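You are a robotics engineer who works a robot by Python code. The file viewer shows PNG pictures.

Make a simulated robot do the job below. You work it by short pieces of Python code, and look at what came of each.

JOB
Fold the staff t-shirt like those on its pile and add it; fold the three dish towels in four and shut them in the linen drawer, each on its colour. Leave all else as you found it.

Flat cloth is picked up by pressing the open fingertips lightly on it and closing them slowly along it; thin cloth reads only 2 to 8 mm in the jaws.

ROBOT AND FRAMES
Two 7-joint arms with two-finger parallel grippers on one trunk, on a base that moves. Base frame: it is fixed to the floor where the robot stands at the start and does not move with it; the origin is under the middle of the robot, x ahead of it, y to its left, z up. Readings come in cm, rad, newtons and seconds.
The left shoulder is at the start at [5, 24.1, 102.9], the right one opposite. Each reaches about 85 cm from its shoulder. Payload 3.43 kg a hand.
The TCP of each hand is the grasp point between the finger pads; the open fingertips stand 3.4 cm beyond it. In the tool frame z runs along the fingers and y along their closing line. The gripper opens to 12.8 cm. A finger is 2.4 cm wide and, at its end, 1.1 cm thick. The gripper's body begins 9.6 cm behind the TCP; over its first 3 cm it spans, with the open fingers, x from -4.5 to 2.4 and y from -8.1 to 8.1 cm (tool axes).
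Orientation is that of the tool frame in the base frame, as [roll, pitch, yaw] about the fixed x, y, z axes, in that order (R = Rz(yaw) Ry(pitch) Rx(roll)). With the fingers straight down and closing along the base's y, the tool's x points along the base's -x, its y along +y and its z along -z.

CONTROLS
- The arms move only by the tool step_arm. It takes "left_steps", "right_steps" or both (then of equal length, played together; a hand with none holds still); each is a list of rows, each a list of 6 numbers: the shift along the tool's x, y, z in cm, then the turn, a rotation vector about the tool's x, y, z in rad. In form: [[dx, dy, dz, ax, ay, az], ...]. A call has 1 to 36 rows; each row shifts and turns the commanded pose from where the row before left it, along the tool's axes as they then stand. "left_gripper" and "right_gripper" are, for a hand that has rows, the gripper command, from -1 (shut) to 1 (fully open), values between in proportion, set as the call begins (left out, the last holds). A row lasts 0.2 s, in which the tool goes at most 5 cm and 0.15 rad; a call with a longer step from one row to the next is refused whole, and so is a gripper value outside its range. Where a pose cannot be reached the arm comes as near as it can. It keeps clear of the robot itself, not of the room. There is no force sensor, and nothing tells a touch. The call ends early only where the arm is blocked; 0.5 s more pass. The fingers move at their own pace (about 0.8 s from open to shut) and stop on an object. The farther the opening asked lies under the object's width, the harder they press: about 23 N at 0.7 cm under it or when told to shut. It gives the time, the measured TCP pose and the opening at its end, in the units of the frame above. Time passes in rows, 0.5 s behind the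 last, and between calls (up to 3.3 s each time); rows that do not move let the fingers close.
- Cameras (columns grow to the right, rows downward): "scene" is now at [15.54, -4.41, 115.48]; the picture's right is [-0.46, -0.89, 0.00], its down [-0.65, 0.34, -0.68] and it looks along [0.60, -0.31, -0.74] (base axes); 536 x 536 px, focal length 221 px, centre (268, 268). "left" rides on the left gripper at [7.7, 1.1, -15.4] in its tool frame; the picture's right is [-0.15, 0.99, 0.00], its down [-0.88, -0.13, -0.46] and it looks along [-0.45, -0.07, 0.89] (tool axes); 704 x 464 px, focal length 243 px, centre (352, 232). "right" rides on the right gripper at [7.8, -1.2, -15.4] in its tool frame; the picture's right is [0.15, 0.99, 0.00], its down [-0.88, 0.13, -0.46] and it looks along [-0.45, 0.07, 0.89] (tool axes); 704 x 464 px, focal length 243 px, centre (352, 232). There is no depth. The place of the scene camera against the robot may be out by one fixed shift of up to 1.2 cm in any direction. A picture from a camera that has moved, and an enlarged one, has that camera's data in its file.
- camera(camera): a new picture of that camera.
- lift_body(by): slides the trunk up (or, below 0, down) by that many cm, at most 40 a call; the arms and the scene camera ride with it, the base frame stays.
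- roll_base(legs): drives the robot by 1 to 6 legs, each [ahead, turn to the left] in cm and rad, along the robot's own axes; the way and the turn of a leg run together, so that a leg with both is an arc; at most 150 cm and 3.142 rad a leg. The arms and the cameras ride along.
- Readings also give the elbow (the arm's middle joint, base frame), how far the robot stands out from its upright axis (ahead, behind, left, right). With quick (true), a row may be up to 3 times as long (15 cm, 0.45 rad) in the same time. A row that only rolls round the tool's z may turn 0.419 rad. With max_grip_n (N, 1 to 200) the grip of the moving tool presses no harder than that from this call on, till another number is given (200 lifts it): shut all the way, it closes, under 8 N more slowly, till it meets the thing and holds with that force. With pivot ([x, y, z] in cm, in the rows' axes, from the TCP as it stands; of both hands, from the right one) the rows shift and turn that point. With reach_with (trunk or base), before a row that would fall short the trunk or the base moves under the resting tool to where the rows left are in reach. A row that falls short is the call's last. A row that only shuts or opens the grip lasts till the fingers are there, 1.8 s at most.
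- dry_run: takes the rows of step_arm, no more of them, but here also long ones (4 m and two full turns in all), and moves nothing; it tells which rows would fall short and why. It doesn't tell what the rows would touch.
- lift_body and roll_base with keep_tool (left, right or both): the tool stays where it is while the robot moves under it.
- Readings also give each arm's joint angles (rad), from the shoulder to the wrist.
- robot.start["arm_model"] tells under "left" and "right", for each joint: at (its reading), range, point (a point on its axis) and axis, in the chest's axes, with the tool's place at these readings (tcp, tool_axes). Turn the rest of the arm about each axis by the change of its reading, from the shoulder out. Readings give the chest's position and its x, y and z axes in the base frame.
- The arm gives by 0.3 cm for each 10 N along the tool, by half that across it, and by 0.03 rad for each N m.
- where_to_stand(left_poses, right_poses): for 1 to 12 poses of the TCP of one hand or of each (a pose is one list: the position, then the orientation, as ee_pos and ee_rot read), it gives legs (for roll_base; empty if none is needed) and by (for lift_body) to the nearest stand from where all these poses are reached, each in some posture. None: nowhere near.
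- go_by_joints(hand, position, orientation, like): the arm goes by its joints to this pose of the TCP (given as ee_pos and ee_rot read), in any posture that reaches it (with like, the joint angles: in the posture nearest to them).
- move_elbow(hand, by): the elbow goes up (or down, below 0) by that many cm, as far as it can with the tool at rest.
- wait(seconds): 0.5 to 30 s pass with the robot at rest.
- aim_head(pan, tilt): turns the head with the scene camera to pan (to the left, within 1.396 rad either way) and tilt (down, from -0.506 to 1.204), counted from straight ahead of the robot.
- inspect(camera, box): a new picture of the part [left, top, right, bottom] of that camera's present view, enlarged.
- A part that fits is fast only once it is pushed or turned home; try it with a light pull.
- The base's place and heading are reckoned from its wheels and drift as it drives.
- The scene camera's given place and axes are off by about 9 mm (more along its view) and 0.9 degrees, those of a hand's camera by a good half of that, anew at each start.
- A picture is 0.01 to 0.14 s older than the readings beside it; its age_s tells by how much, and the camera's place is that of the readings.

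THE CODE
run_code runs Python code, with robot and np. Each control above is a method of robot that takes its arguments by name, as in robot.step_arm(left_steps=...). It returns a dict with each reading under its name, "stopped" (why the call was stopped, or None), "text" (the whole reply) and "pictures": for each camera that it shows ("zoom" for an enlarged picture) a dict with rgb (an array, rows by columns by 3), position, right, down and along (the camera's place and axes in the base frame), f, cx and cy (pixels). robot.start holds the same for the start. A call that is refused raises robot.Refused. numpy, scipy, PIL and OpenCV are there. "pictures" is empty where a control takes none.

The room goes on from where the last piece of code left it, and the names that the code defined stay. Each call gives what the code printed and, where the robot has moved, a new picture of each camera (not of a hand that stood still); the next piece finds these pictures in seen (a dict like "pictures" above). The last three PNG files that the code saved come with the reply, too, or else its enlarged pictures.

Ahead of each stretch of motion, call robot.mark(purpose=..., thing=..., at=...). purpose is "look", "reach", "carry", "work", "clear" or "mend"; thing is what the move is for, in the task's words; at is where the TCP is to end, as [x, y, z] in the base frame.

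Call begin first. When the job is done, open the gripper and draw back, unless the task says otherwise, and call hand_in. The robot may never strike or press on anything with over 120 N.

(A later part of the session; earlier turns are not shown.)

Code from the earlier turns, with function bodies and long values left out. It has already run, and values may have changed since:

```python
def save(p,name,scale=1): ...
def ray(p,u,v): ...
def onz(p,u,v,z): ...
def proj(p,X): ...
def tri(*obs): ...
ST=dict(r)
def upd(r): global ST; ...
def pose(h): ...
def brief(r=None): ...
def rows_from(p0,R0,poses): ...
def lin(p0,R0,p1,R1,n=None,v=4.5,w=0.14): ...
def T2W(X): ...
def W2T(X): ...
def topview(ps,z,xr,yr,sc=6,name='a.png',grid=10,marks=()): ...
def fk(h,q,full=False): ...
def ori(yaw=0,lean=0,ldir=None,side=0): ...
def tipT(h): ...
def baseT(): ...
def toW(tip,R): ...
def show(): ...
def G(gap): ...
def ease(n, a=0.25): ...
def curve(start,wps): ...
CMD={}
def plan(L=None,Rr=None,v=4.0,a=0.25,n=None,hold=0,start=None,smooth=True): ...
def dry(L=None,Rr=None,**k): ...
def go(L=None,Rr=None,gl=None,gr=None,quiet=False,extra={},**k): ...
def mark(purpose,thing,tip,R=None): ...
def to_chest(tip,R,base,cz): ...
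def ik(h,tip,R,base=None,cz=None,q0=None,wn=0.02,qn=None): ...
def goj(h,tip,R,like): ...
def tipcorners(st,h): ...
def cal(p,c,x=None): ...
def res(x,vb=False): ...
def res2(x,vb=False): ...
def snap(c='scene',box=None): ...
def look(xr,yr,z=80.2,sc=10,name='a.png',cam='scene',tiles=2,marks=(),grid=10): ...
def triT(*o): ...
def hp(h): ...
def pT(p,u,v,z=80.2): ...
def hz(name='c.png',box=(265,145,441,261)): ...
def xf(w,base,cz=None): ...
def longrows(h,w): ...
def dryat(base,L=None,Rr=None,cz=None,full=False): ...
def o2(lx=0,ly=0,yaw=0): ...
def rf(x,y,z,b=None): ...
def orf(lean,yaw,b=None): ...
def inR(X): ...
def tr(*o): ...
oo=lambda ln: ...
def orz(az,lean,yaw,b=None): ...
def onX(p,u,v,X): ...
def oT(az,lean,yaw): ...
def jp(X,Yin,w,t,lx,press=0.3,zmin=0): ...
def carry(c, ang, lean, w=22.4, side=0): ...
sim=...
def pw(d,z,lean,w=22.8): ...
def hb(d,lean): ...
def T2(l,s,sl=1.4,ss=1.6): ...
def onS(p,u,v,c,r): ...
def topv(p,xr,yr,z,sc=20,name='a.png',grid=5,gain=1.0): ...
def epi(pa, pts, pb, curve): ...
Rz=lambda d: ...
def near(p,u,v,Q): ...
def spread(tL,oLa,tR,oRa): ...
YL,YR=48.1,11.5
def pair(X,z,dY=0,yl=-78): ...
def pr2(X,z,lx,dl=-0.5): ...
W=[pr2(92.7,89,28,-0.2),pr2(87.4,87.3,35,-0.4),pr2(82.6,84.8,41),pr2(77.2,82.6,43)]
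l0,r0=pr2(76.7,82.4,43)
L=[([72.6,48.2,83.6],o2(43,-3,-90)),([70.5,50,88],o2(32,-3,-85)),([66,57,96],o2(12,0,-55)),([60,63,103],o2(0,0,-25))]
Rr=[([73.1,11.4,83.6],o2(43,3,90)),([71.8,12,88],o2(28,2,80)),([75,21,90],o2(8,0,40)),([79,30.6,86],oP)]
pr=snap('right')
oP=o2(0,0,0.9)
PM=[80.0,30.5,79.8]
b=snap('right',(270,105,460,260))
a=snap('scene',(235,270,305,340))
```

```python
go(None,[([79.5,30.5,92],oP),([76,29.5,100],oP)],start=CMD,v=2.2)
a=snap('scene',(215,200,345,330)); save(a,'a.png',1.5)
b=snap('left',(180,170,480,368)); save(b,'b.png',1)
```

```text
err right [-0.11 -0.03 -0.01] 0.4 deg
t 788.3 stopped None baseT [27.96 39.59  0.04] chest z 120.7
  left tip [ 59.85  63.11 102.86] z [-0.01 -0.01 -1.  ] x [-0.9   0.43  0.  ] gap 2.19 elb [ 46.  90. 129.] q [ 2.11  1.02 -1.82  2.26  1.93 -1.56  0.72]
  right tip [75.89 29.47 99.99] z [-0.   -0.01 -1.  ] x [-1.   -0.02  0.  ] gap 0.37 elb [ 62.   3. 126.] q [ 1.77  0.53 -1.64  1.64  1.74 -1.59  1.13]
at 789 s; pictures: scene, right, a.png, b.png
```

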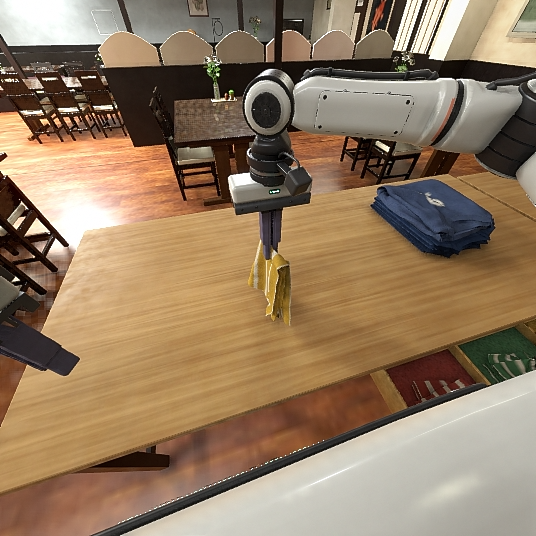

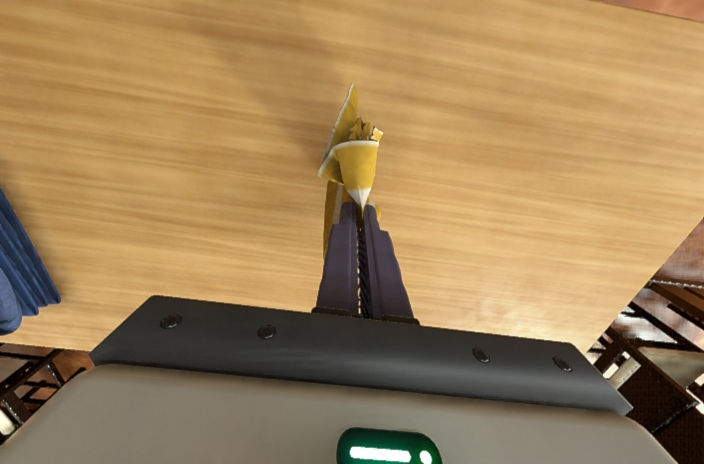

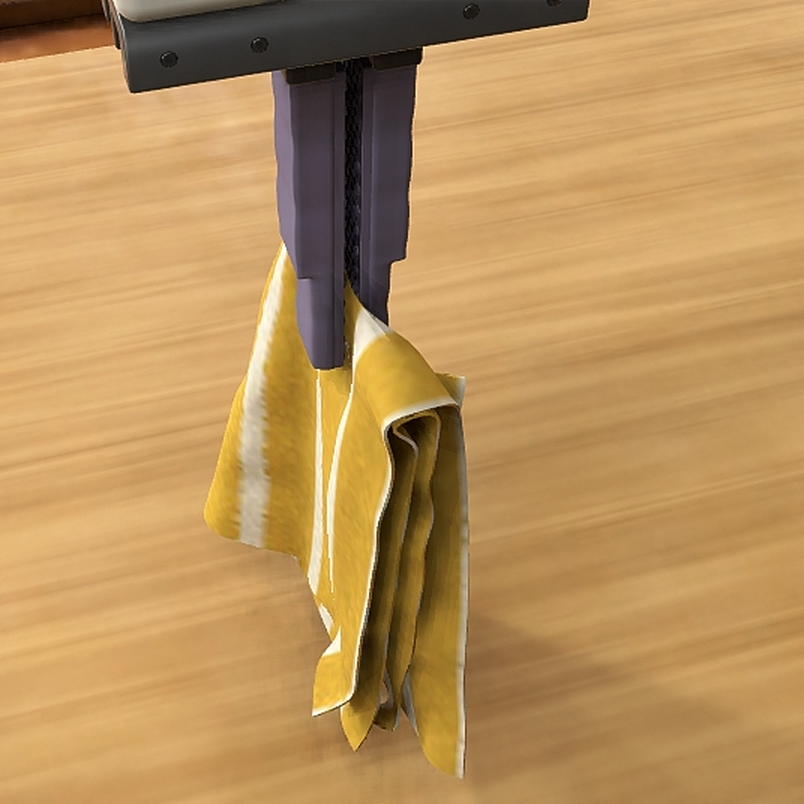

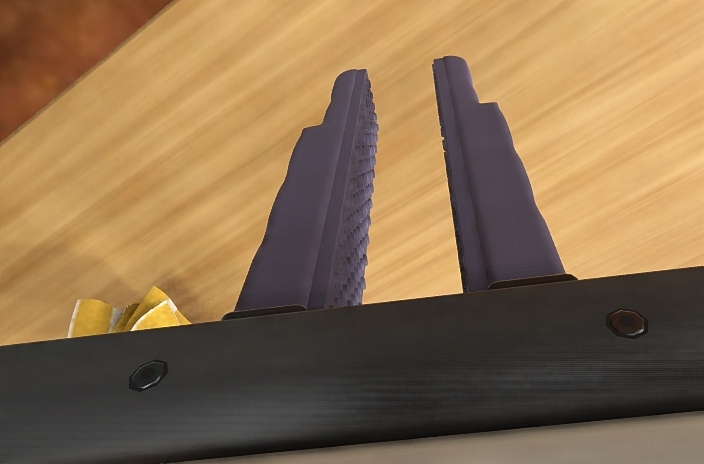

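```python
legs=[[-55,np.radians(87.4)],[-43,0],[-6,np.radians(-90)]]
print(baseT()); print(sim(baseT(),legs))
print(ST.get('text','')[:0], [k for k in ST])
for k in ST:
    if 'out' in k or 'stand' in k: print(k,ST[k])
```

```text
[27.96 39.59  0.05]
   -6.5 3.6 90.0
   -6.5 -39.4 90.0
   -10.3 -43.2 -0.0
None
 ['stopped', 'text', 't', 'left_ee_pos', 'left_ee_rot', 'left_finger_gap', 'left_joint angles', 'left_elbow', 'right_ee_pos', 'right_ee_rot', 'right_finger_gap', 'right_joint angles', 'right_elbow', 'trunk travel left (down, up)', 'robot x, y, heading', 'stands out', 'chest position', 'chest axes', 'head pan, tilt', 'pictures', "left joints allow a turn about the tool's z of", "right joints allow a turn about the tool's z of", 'cut short', 'right hand out of reach, approached as far as the arm can']
stands out [51.9, 28.0, 55.8, 44.2]
left joints allow a turn about the tool's z of [3.665, -2.269]
right joints allow a turn about the tool's z of [1.92, -4.014]
right hand out of reach, approached as far as the arm can row 3 (row 3: joint 4 at its end (1 is at the shoulder); short by 1.4 cm and 0.0 rad)
at 789 s; pictures: none, as the robot has not moved
```

```python
robot.mark(purpose='carry',thing='yellow dish towel',at=[float(v) for v in T2W(np.array([38,-53,103.]))])
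r=robot.roll_base(legs=[[float(a),float(b)] for a,b in legs]); upd(r); show()
print(r['stands out'])
```

```text
t 799.6 stopped None baseT [ -9.3  -44.35   0.  ] chest z 120.73
  left tip [ 23.05 -22.   102.77] z [-0.   -0.01 -1.  ] x [-0.88  0.47  0.  ] gap 2.19 elb [ 11.   6. 129.] q [ 2.11  1.03 -1.82  2.27  1.92 -1.56  0.72]
  right tip [ 37.56 -56.19  99.84] z [-0. -0. -1.] x [-1.    0.02 -0.  ] gap 0.37 elb [ 23. -83. 126.] q [ 1.76  0.53 -1.64  1.65  1.74 -1.59  1.13]
[51.9, 28.0, 55.9, 44.3]
at 800 s; pictures: scene, right, left
```

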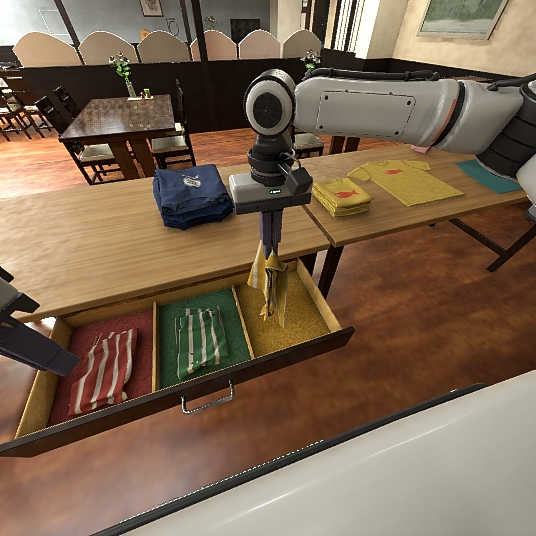

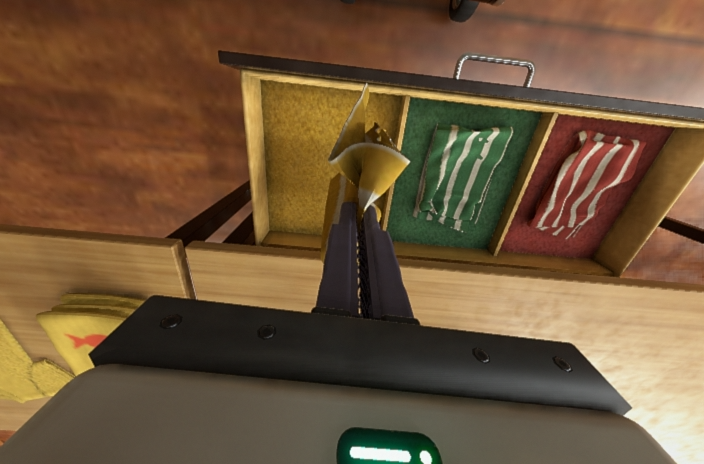

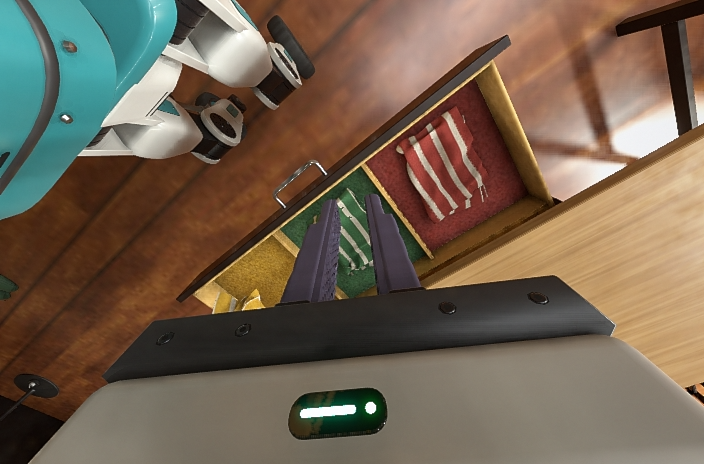

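```python
CMD['left']=tipT('left'); CMD['right']=tipT('right')
pr=snap('right',(200,30,704,300)); topv(pr,(14,60),(-80,8),68.3,sc=12,gain=1.2)
ps=snap('scene',(200,220,380,400)); topv(ps,(14,60),(-80,-35),68.3,sc=16,name='b.png',gain=1.2)
save(snap('scene',(225,215,335,335)),'c.png',1.4)
```

```text
at 801 s; pictures: a.png, b.png, c.png
```

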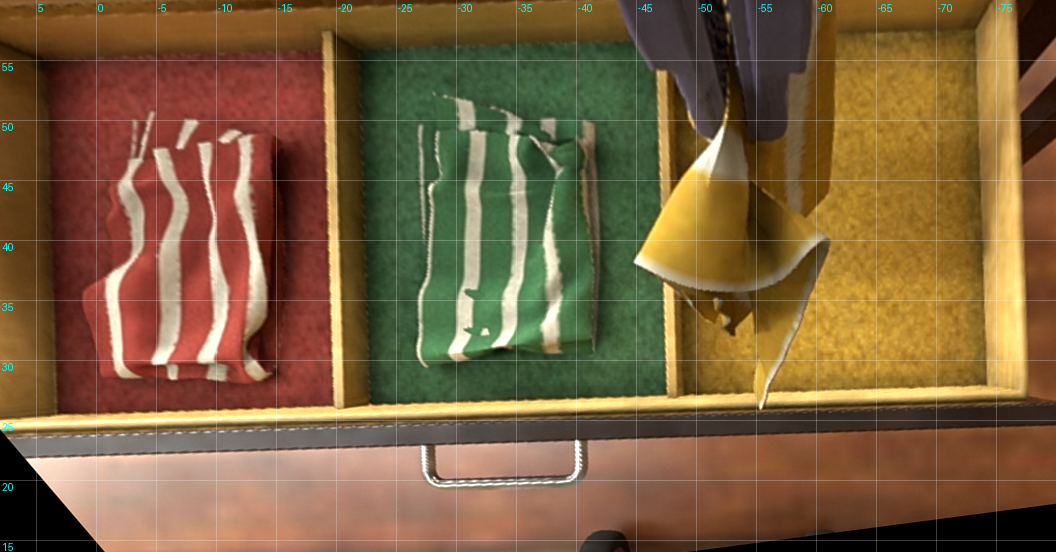

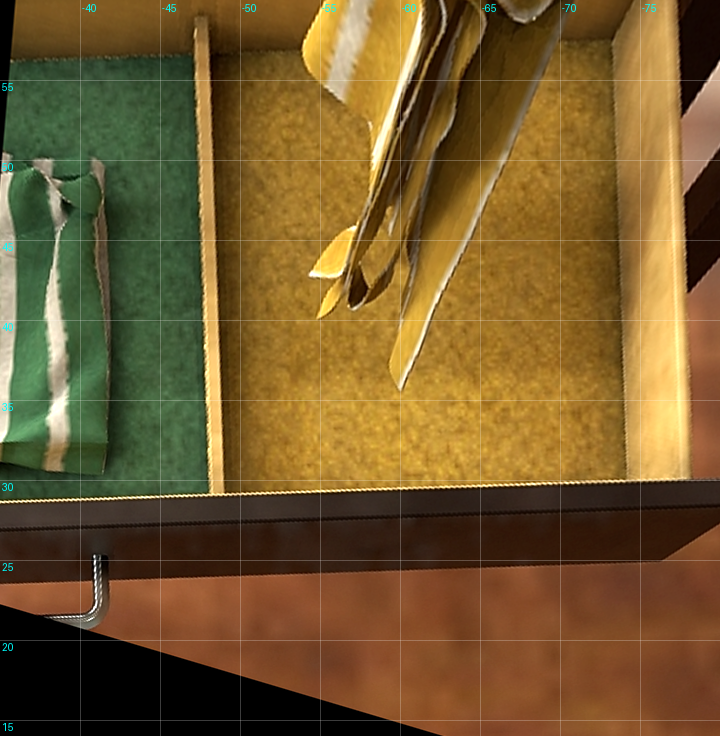

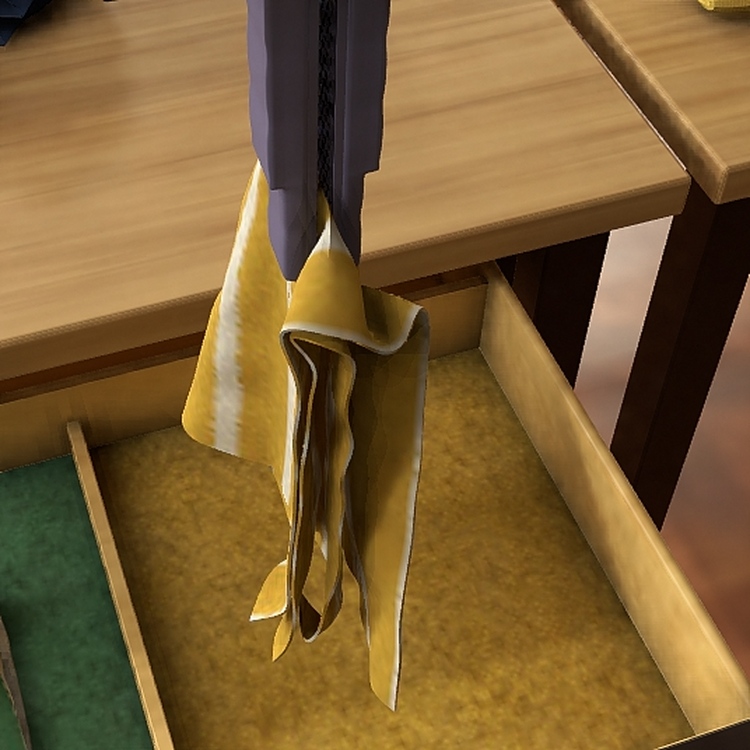

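```python
z=snap('scene',(225,215,335,335)); pr=snap('right',(300,70,450,230)); save(pr,'a.png',1.4); save(z,'b.png',1.4)
pl=snap('left',(180,265,300,325)); save(pl,'c.png',1.2)
```

```text
at 801 s; pictures: a.png, b.png, c.png
```

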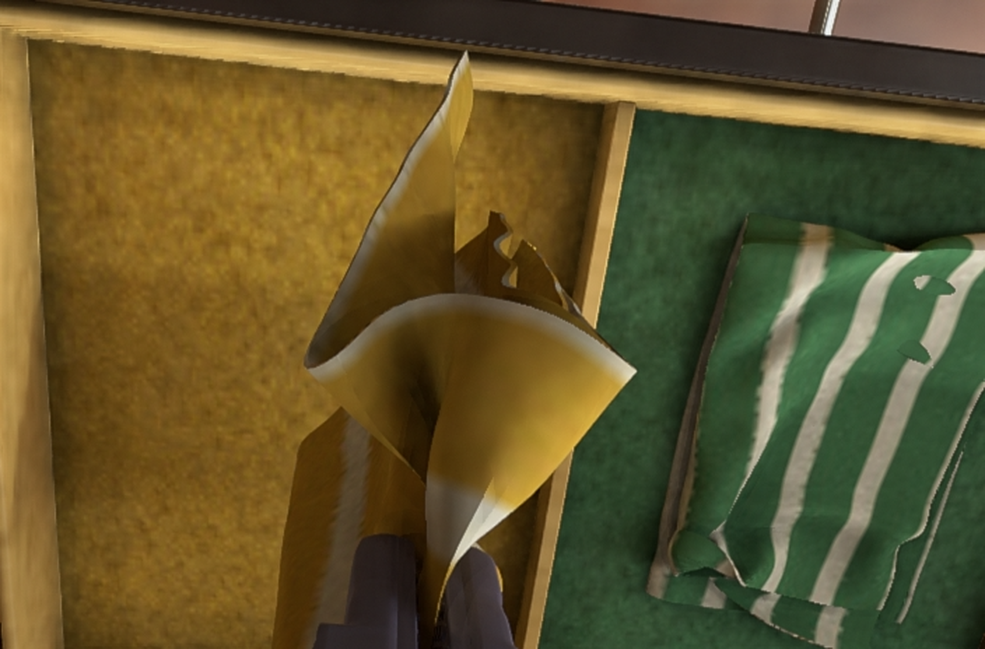

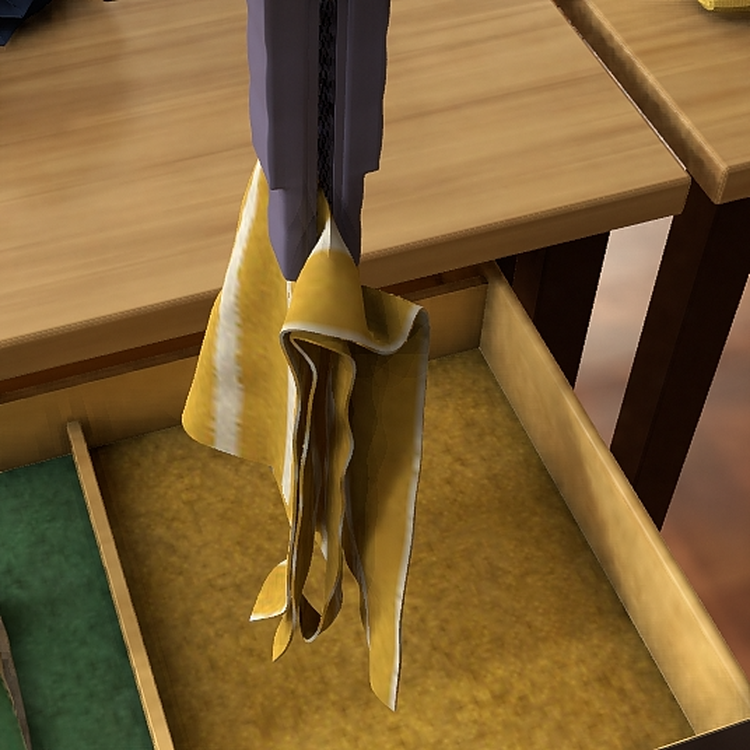

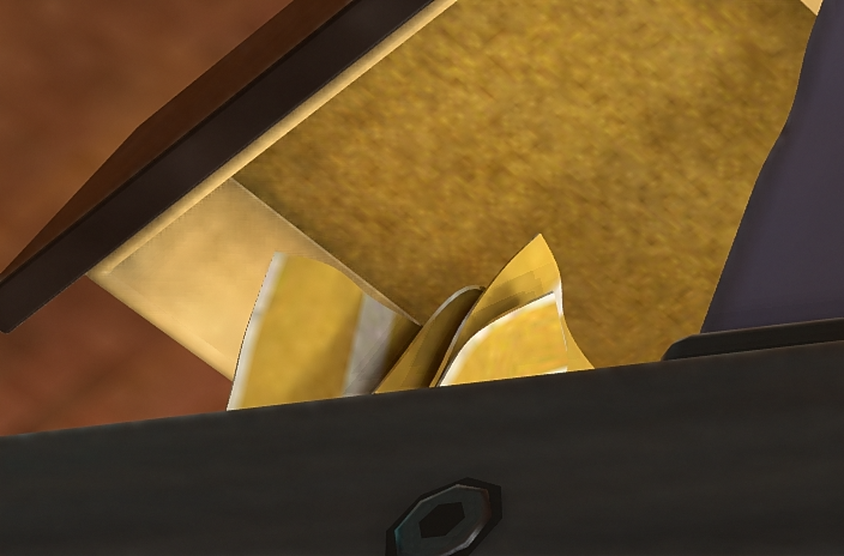

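```python
t=tipT('right')[0]
for nm,a_,c_ in [('right outer',(394,712),(274,252)),('left inner',(273,661),(541,233)),('left outer',(250,620),(556,291)),('right inner bend',(312,641),(480,286))]:
    q=triT((z,a_[0]/1.4,a_[1]/1.4),(pl,c_[0]/1.2,c_[1]/1.2)); print(nm,np.round(q[0]-t,1),q[1])
for nm,a_,b_ in [('right outer',(394,712),(467,51)),('ridge L',(283,332),(635,371)),('ridge R',(427,312),(305,364))]:
    q=triT((z,a_[0]/1.4,a_[1]/1.4),(pr,b_[0]/1.4,b_[1]/1.4)); print(nm,np.round(q[0]-t,1),q[1])
print('far-left bottom',onX(z,185/1.4,435/1.4,t[0]+8)-t)
```

```text
right outer [-10.3   0.  -13.6] [0.02, 0.02]
left inner [ -5.3   3.3 -16.9] [0.04, 0.04]
left outer [ -4.3   4.  -14.9] [0.04, 0.04]
right inner bend [ -5.5   1.7 -15.6] [0.02, 0.02]
right outer [-10.1  -0.  -13.9] [0.05, 0.05]
ridge L [-4.7  2.6  2.4] [0.09, 0.09]
ridge R [-3.7 -2.7  0.6] [0.0, 0.0]
far-left bottom [  8.     3.91 -18.  ]
at 801 s; pictures: none, as the robot has not moved
```

```python
Yc=-61.3
lay=[([46,-59.5,97],o2(15,0,-48)),([53.7,Yc,89.5],o2(42,0,-89)),([52.8,Yc,85],o2(48,0,-89)),([47.5,Yc-0.1,81],o2(46,0,-89)),([41,Yc-0.25,75.5],o2(38,0,-89)),([35.3,Yc-0.4,71.2],o2(27,0,-89))]
ex=[([33.2,Yc-0.4,71.6],o2(19,0,-89)),([31.3,Yc-0.4,72.4],o2(10,0,-89)),([31.5,Yc-0.4,78],o2(6,0,-89)),([36,Yc,88],o2(0,0,-70))]
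dry(None,lay+ex,start=CMD,v=5,a=0.25)
```

```text
29 rows: every row is in reach
at 801 s; pictures: scene
```

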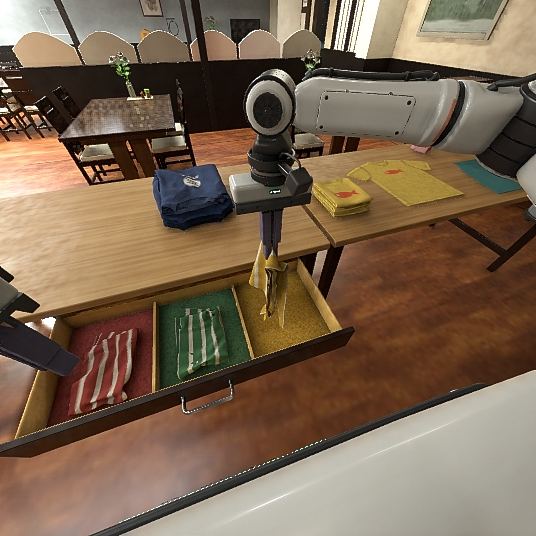

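```python
mark('carry','yellow dish towel',lay[-1][0],lay[-1][1])
go(None,lay,start=CMD,v=2.5,a=0.12)
z=snap('right',(220,40,600,320)); save(z,'b.png',1.3)
topv(z,(24,60),(-78,-45),68.7,sc=22,gain=1.2)
```

```text
err right [ 0.11 -0.17 -0.07] 0.1 deg
t 809.1 stopped None baseT [ -9.3  -44.35   0.  ] chest z 120.72
  left tip [ 23.07 -22.02 102.77] z [-0.   -0.01 -1.  ] x [-0.88  0.47  0.  ] gap 2.19 elb [ 11.   6. 129.] q [ 2.11  1.03 -1.82  2.27  1.92 -1.56  0.72]
  right tip [ 35.41 -61.87  71.13] z [ 0.45  0.   -0.89] x [-0.02  1.   -0.01] gap 0.37 elb [  7. -87.  99.] q [ 0.43  0.7  -1.08  1.92  0.28 -1.28  2.66]
at 809 s; pictures: scene, right, b.png, a.png
```

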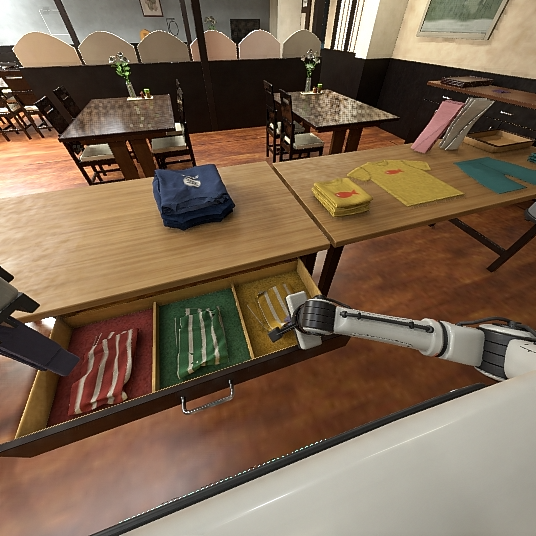

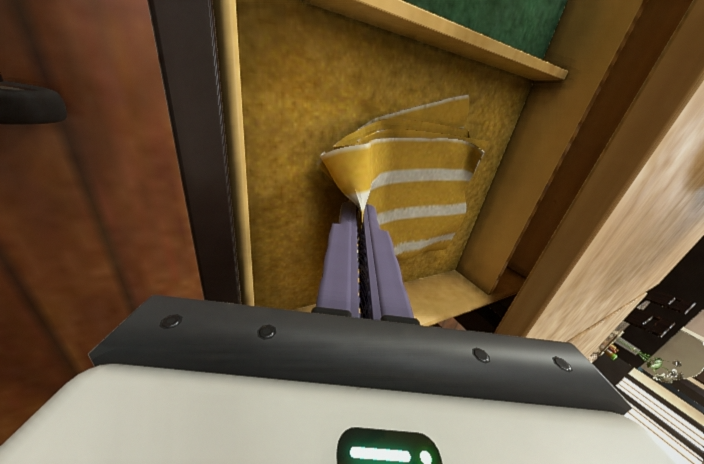

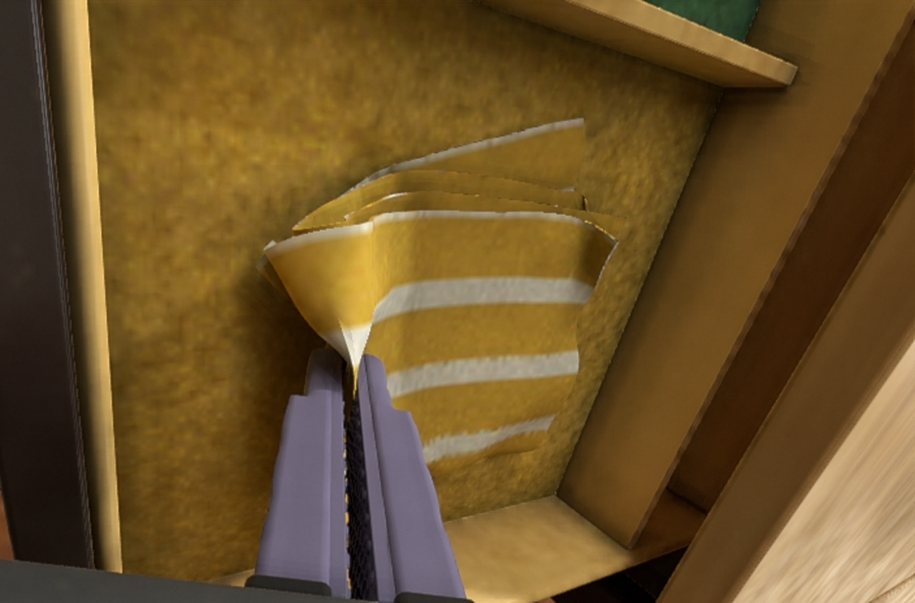

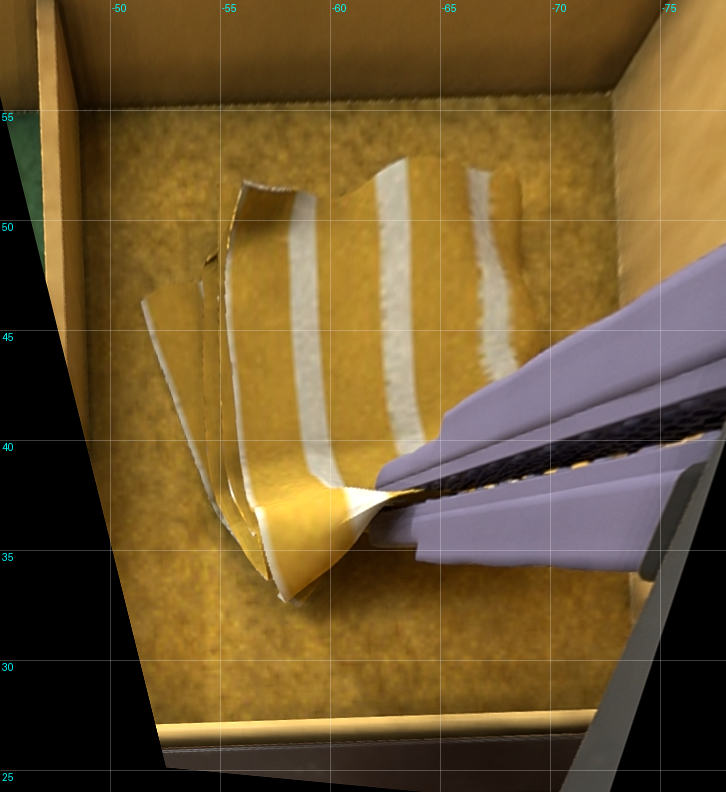

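```python
P1=([34.5,Yc-0.4,70.9],o2(24,0,-89))
go(None,[P1],start=CMD,n=1,quiet=True)
mark('clear','yellow dish towel',[38,-58,84],o2(0,0,-80))
go(None,[P1],gr=2.0,start=CMD,n=2,quiet=True)
ex=[([32.8,Yc-0.4,71.4],o2(18,0,-89)),([31.2,Yc-0.4,72.3],o2(9,0,-89)),([31.5,Yc-0.2,77.5],o2(6,0,-89)),([38.5,-60,85],o2(0,0,-85))]
go(None,ex,start=CMD,v=2.0)
z=snap('right',(190,20,560,320)); save(z,'b.png',1.3)
topv(z,(24,60),(-78,-45),68.7,sc=22,gain=1.2)
```

```text
err right [0.11 0.11 0.16] 0.2 deg
t 814.0 stopped None baseT [ -9.3  -44.35   0.  ] chest z 120.73
  left tip [ 23.06 -22.01 102.77] z [-0.   -0.01 -1.  ] x [-0.88  0.47  0.  ] gap 2.19 elb [ 11.   6. 129.] q [ 2.11  1.03 -1.82  2.27  1.92 -1.56  0.72]
  right tip [ 38.61 -59.89  85.16] z [-0.  0. -1.] x [-0.08  1.    0.  ] gap 1.94 elb [ 19. -82. 106.] q [ 0.96  0.5  -0.98  1.62  1.04 -1.82  2.38]
at 814 s; pictures: scene, right, b.png, a.png
```

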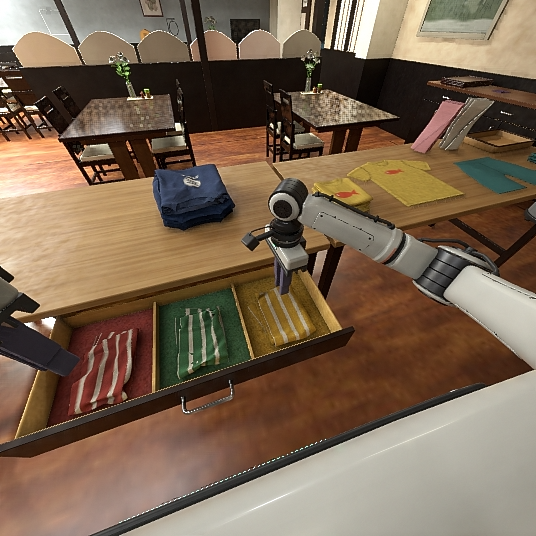

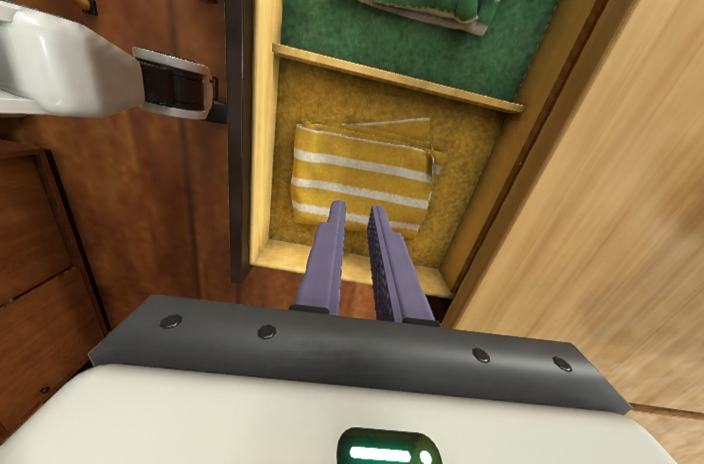

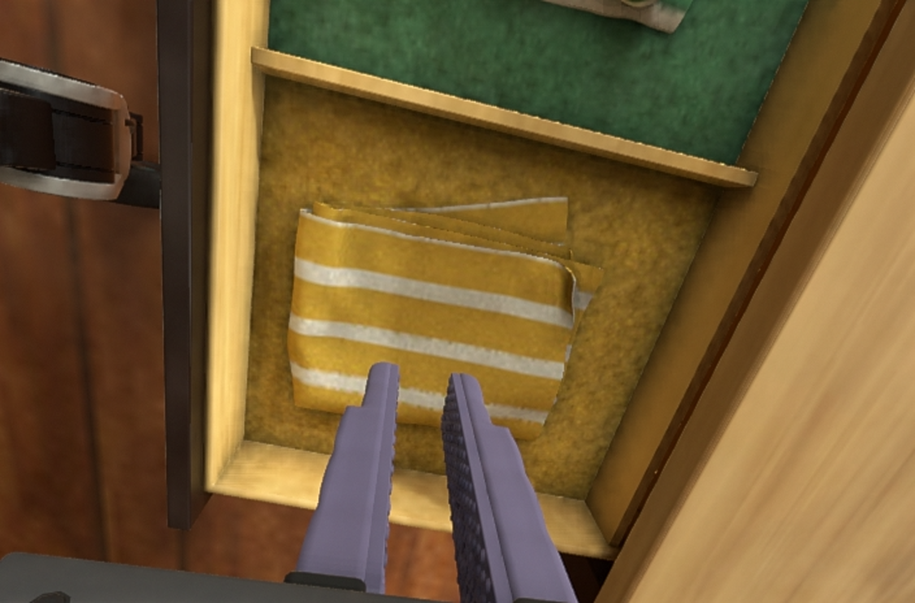

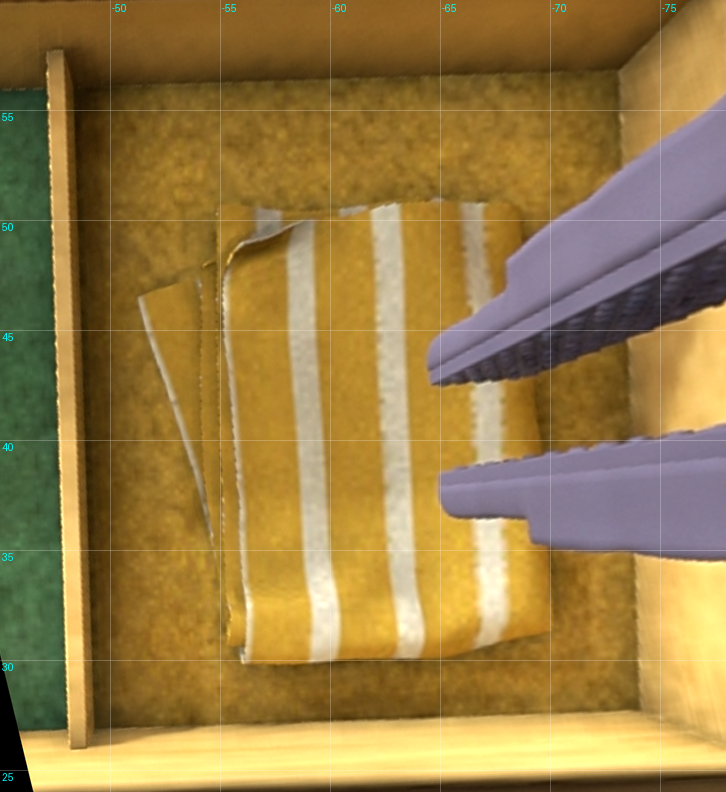

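```python
z=snap('scene',(55,315,165,425)); save(z,'a.png',1.7)
pl=snap('left',(370,90,520,240)); save(pl,'b.png',1.5)
z2=snap('scene',(160,260,330,390)); save(z2,'c.png',1.8)
```

```text
at 814 s; pictures: a.png, b.png, c.png
```

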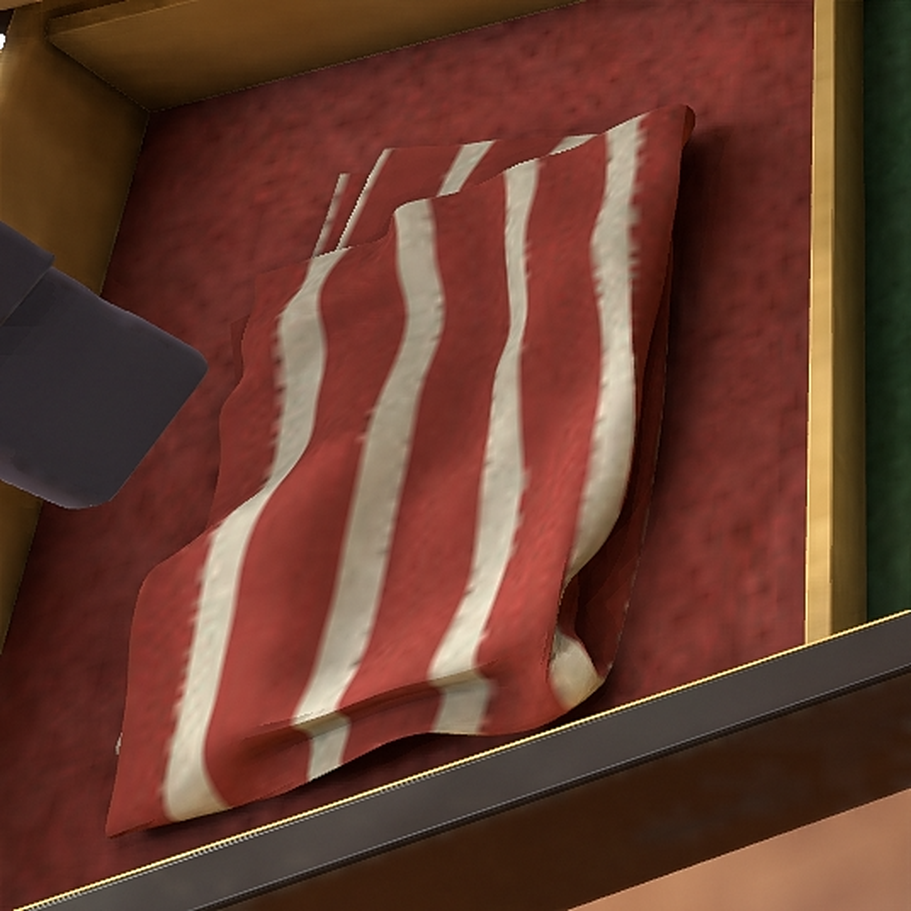

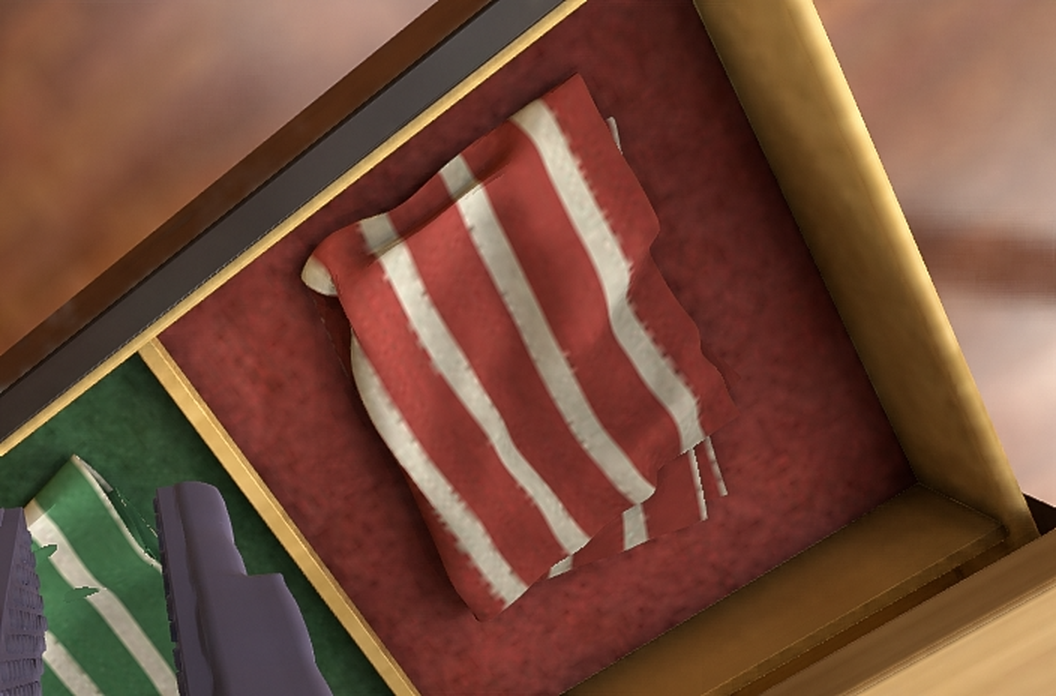

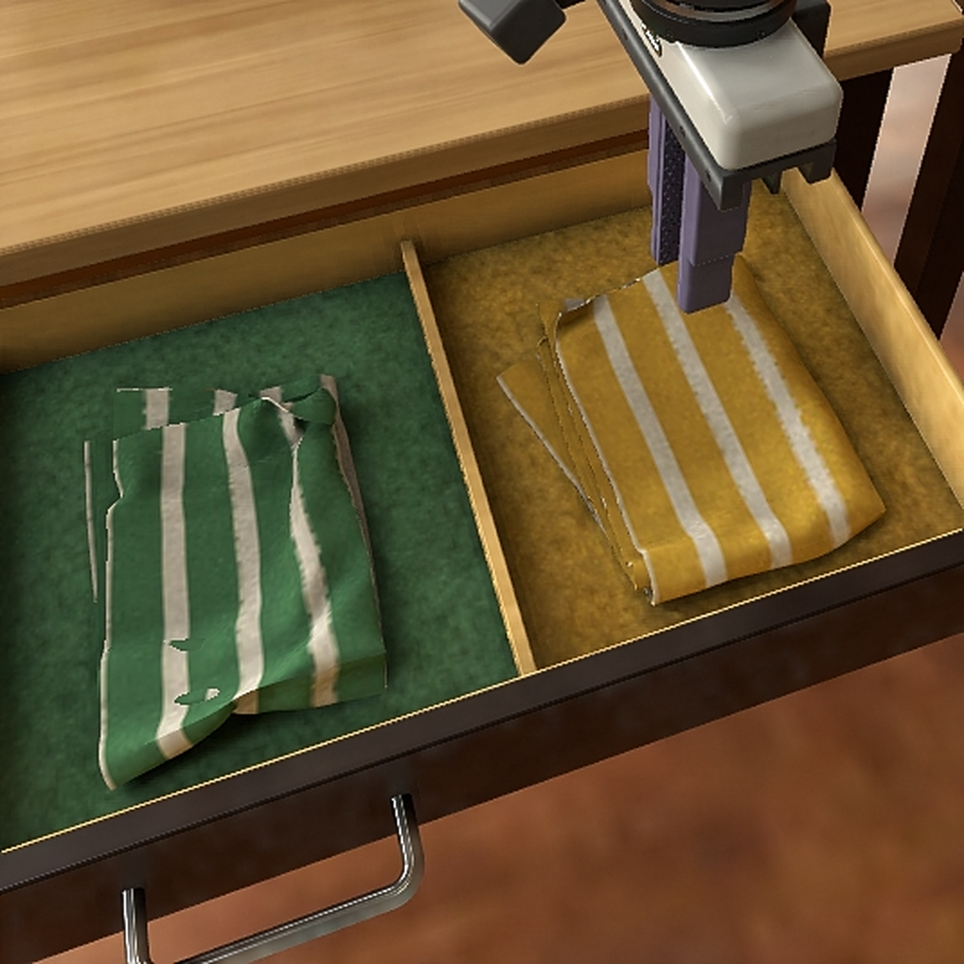

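```python
for nm,a_,b_ in [('hump open edge',(143,580),(660,230)),('fold end open',(107,834),(578,73)),('top corner',(258,273),(738,410)),('inner1',(387,150),(704,519)),('inner2',(344,174),(724,494)),('s2 end',(395,210),(654,497)),('F1 end',(690,108),(478,620)),('pleat s2',(345,715),(456,203)),('pleat s3',(483,668),(378,255)),('s1 hump',(262,495),(612,290)),('F1 bulge',(628,490),(352,360)),('F1 fold corner',(603,682),(303,270))]:
    print(nm,triT((z,a_[0]/1.7,a_[1]/1.7),(pl,b_[0]/1.5,b_[1]/1.5)))
print('floor corner',triT((z,148/1.7,112/1.7),(pl,918/1.5,483/1.5)))
```

```text
hump open edge (array([35.26, -2.08, 71.22]), [0.29, 0.29])
fold end open (array([28.43, -1.83, 69.55]), [0.08, 0.08])
top corner (array([45.87, -1.83, 69.37]), [0.08, 0.08])
inner1 (array([50.06, -5.14, 69.12]), [0.06, 0.06])
inner2 (array([49.34, -3.9 , 69.27]), [0.04, 0.04])
s2 end (array([46.34, -7.03, 70.98]), [0.19, 0.19])
F1 end (array([ 47.58, -16.66,  70.65]), [0.04, 0.04])
pleat s2 (array([29.68, -8.27, 70.13]), [0.17, 0.17])
pleat s3 (array([ 29.73, -12.02,  70.08]), [0.01, 0.01])
s1 hump (array([36.89, -4.63, 70.67]), [0.06, 0.06])
F1 bulge (array([ 33.7 , -15.34,  69.51]), [0.54, 0.54])
F1 fold corner (array([ 28.72, -14.91,  68.63]), [0.05, 0.05])
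floor corner (array([54.25,  3.82, 69.28]), [0.05, 0.05])
at 814 s; pictures: none, as the robot has not moved
```

```python
z=snap('scene',(170,365,250,425)); save(z,'a.png',1.5)
pl=snap('left',(260,145,345,220)); save(pl,'b.png',1.3)
print(hb(33,-5), hb(0,25))
```

```text
(array([ 18.32, -35.3 ,  70.21]), Rotation.from_matrix(array([[ 0.01, -1.  , -0.09],
                            [-1.  , -0.01, -0.  ],
                            [ 0.  ,  0.09, -1.  ]]))) (array([ 52.08, -34.89,  70.34]), Rotation.from_matrix(array([[ 0.01, -0.91,  0.42],
                            [-1.  , -0.01,  0.01],
                            [-0.  , -0.42, -0.91]])))
at 814 s; pictures: a.png, b.png
```

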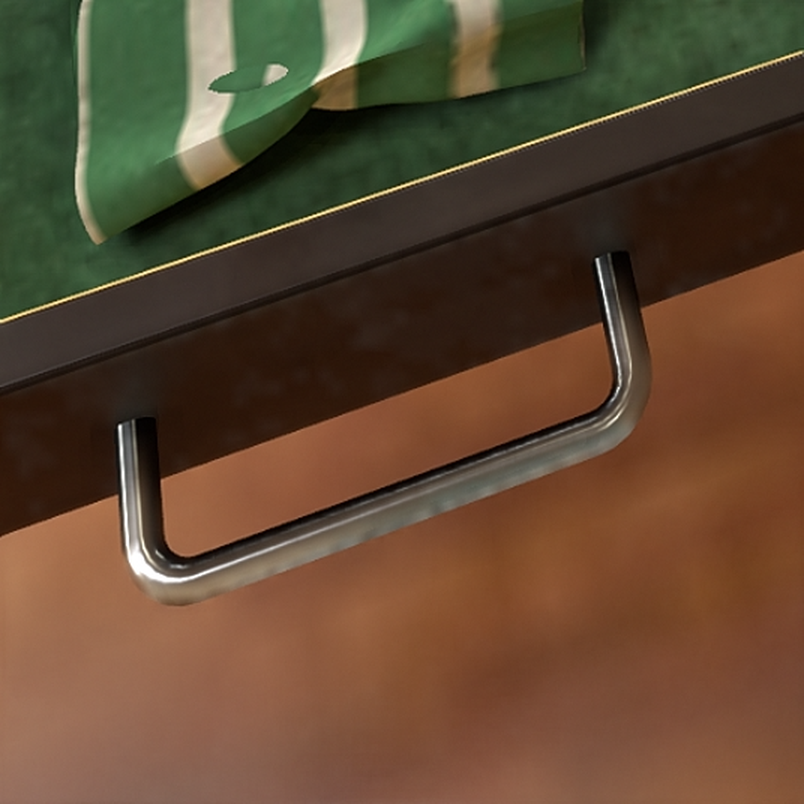

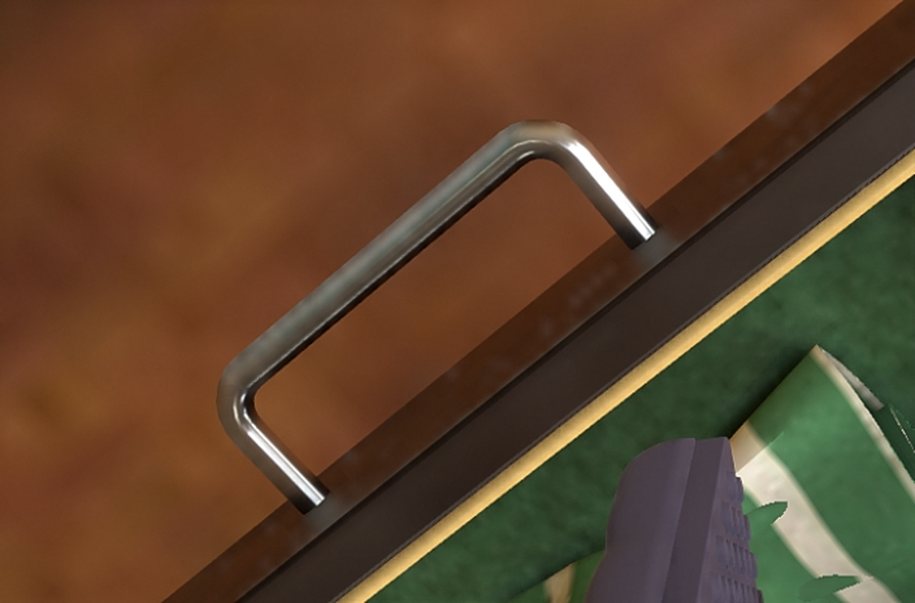

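```python
Q={}
for nm,a_,b_ in [('bar L',(160,577),(542,140)),('bar R',(622,418),(237,395)),('root L',(137,424),(641,235)),('root R',(612,257),(313,500))]:
    Q[nm]=triT((z,a_[0]/1.5,a_[1]/1.5),(pl,b_[0]/1.3,b_[1]/1.3)); print(nm,Q[nm])
print('bar line',pT(pl,330/1.3,300/1.3,71.7),pT(pl,470/1.3,185/1.3,71.7),pT(z,250/1.5,555/1.5,71.7),pT(z,530/1.5,458/1.5,71.7))
ps=snap('scene'); print('table edge',pT(ps,40,314,80),pT(ps,200,274,80),pT(ps,325,243,80))
save(snap('scene',(0,230,340,400)),'a.png',2)
```

```text
bar L (array([ 20.39, -30.06,  71.6 ]), [0.08, 0.08])
bar R (array([ 20.69, -41.14,  71.2 ]), [0.1, 0.1])
root L (array([ 23.8 , -29.62,  71.49]), [0.0, 0.0])
root R (array([ 24.21, -41.54,  71.41]), [0.04, 0.04])
bar line [ 20.32 -37.17  71.7 ] [ 20.24 -32.26  71.7 ] [ 20.14 -32.14  71.7 ] [ 20.25 -38.85  71.7 ]
table edge [53.56  5.46 80.  ] [ 55.7  -38.25  80.  ] [ 57.79 -83.34  80.  ]
at 814 s; pictures: a.png
```

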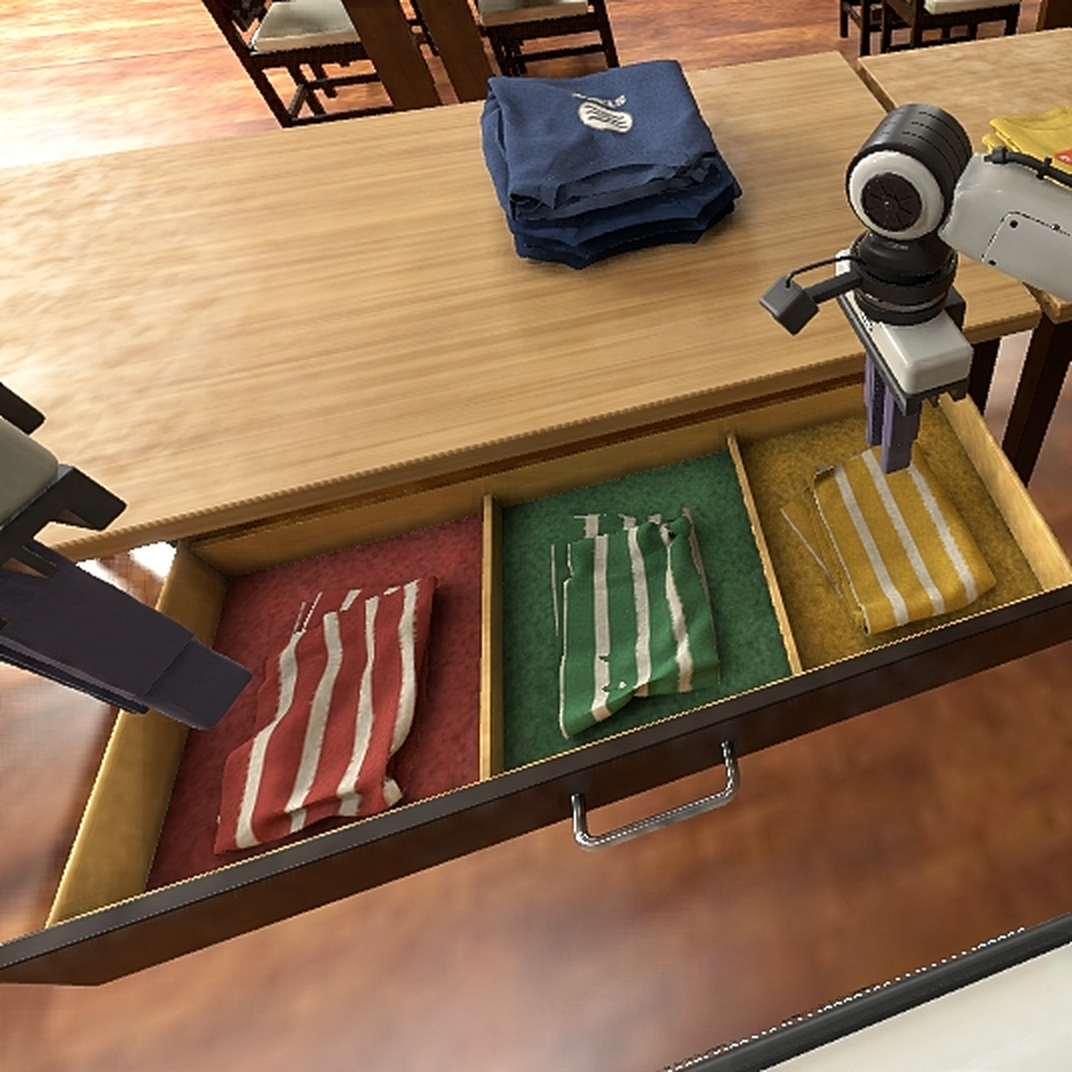

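```python
def hp(Xb,lean,back=0): 
    l=np.radians(lean); X=Xb-1.7/np.cos(l)+2.2*np.tan(l)-back
    return ([X,-35.6+(Xb-20.3)*np.tan(np.radians(2.0)),69.3],Rz(2)*o2(lean,0,-90))
L=[([19,-29,88],o2(2,0,-65)),([16.8,-35,77],Rz(2)*o2(6,0,-90)),hp(20.3,8,1.8)]
Rr=[([35,-62,91],o2(0,0,-70)),([31,-65,97],o2(0,0,-45)),([28,-68,101],o2(0,0,-20))]
push=[hp(24,9),hp(38,17),hp(51,25),hp(54.3,25)]
dry(L+push,Rr+Rr[-1:]*4,start=CMD,v=4,a=0.15)
```

```text
24 rows: every row is in reach
at 814 s; pictures: scene
```

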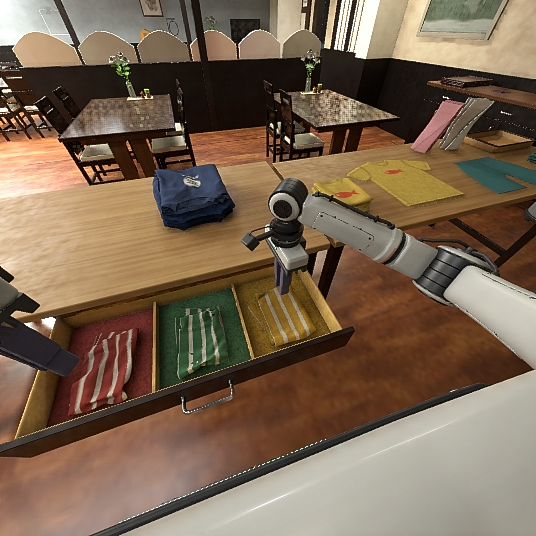

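```python
oL=Rz(2)*o2(10,0,-90); oRr=Rz(2)*o2(10,0,-88)
L=[([36,-8,86],o2(6,0,-65)),([42.6,-2.0,73],oL)]
Rr=[([41.5,-56,79],oRr),([44.4,-52.7,73],oRr)]
dry(L,Rr,start=CMD,v=3.5,a=0.14)
mark('reach','red dish towel',[43.2,-2,68.6],oL)
go(L,Rr,gl=0,gr=0,start=CMD,v=3.5,a=0.14)
a=snap('left',(250,120,470,265)); b=snap('right',(250,120,470,265))
topv(a,(36,54),(-10,4),68.8,sc=40,name='a.png',grid=2,gain=1.5); topv(b,(38,56),(-61,-47),68.6,sc=40,name='b.png',grid=2,gain=1.2)
```

```text
14 rows: every row is in reach
 err left [-0.15 -0.   -0.07] 0.1 deg
 err right [ 0.17 -0.05  0.  ] 0.1 deg
t 817.3 stopped None baseT [ -9.3  -44.35   0.  ] chest z 120.92
  left tip [42.45 -2.   72.93] z [ 0.17  0.01 -0.99] x [-0.03  1.    0.  ] gap 0.0 elb [ 14.   4. 117.] q [ 1.4   0.96 -2.04  1.31  1.54 -0.8  -1.13]
  right tip [ 44.57 -52.75  73.  ] z [ 0.17  0.01 -0.98] x [-0.07  1.   -0.01] gap 0.01 elb [ 19. -75. 102.] q [ 0.86  0.26 -1.11  1.26  0.72 -1.43  2.36]
at 817 s; pictures: scene, right, left, a.png, b.png
```

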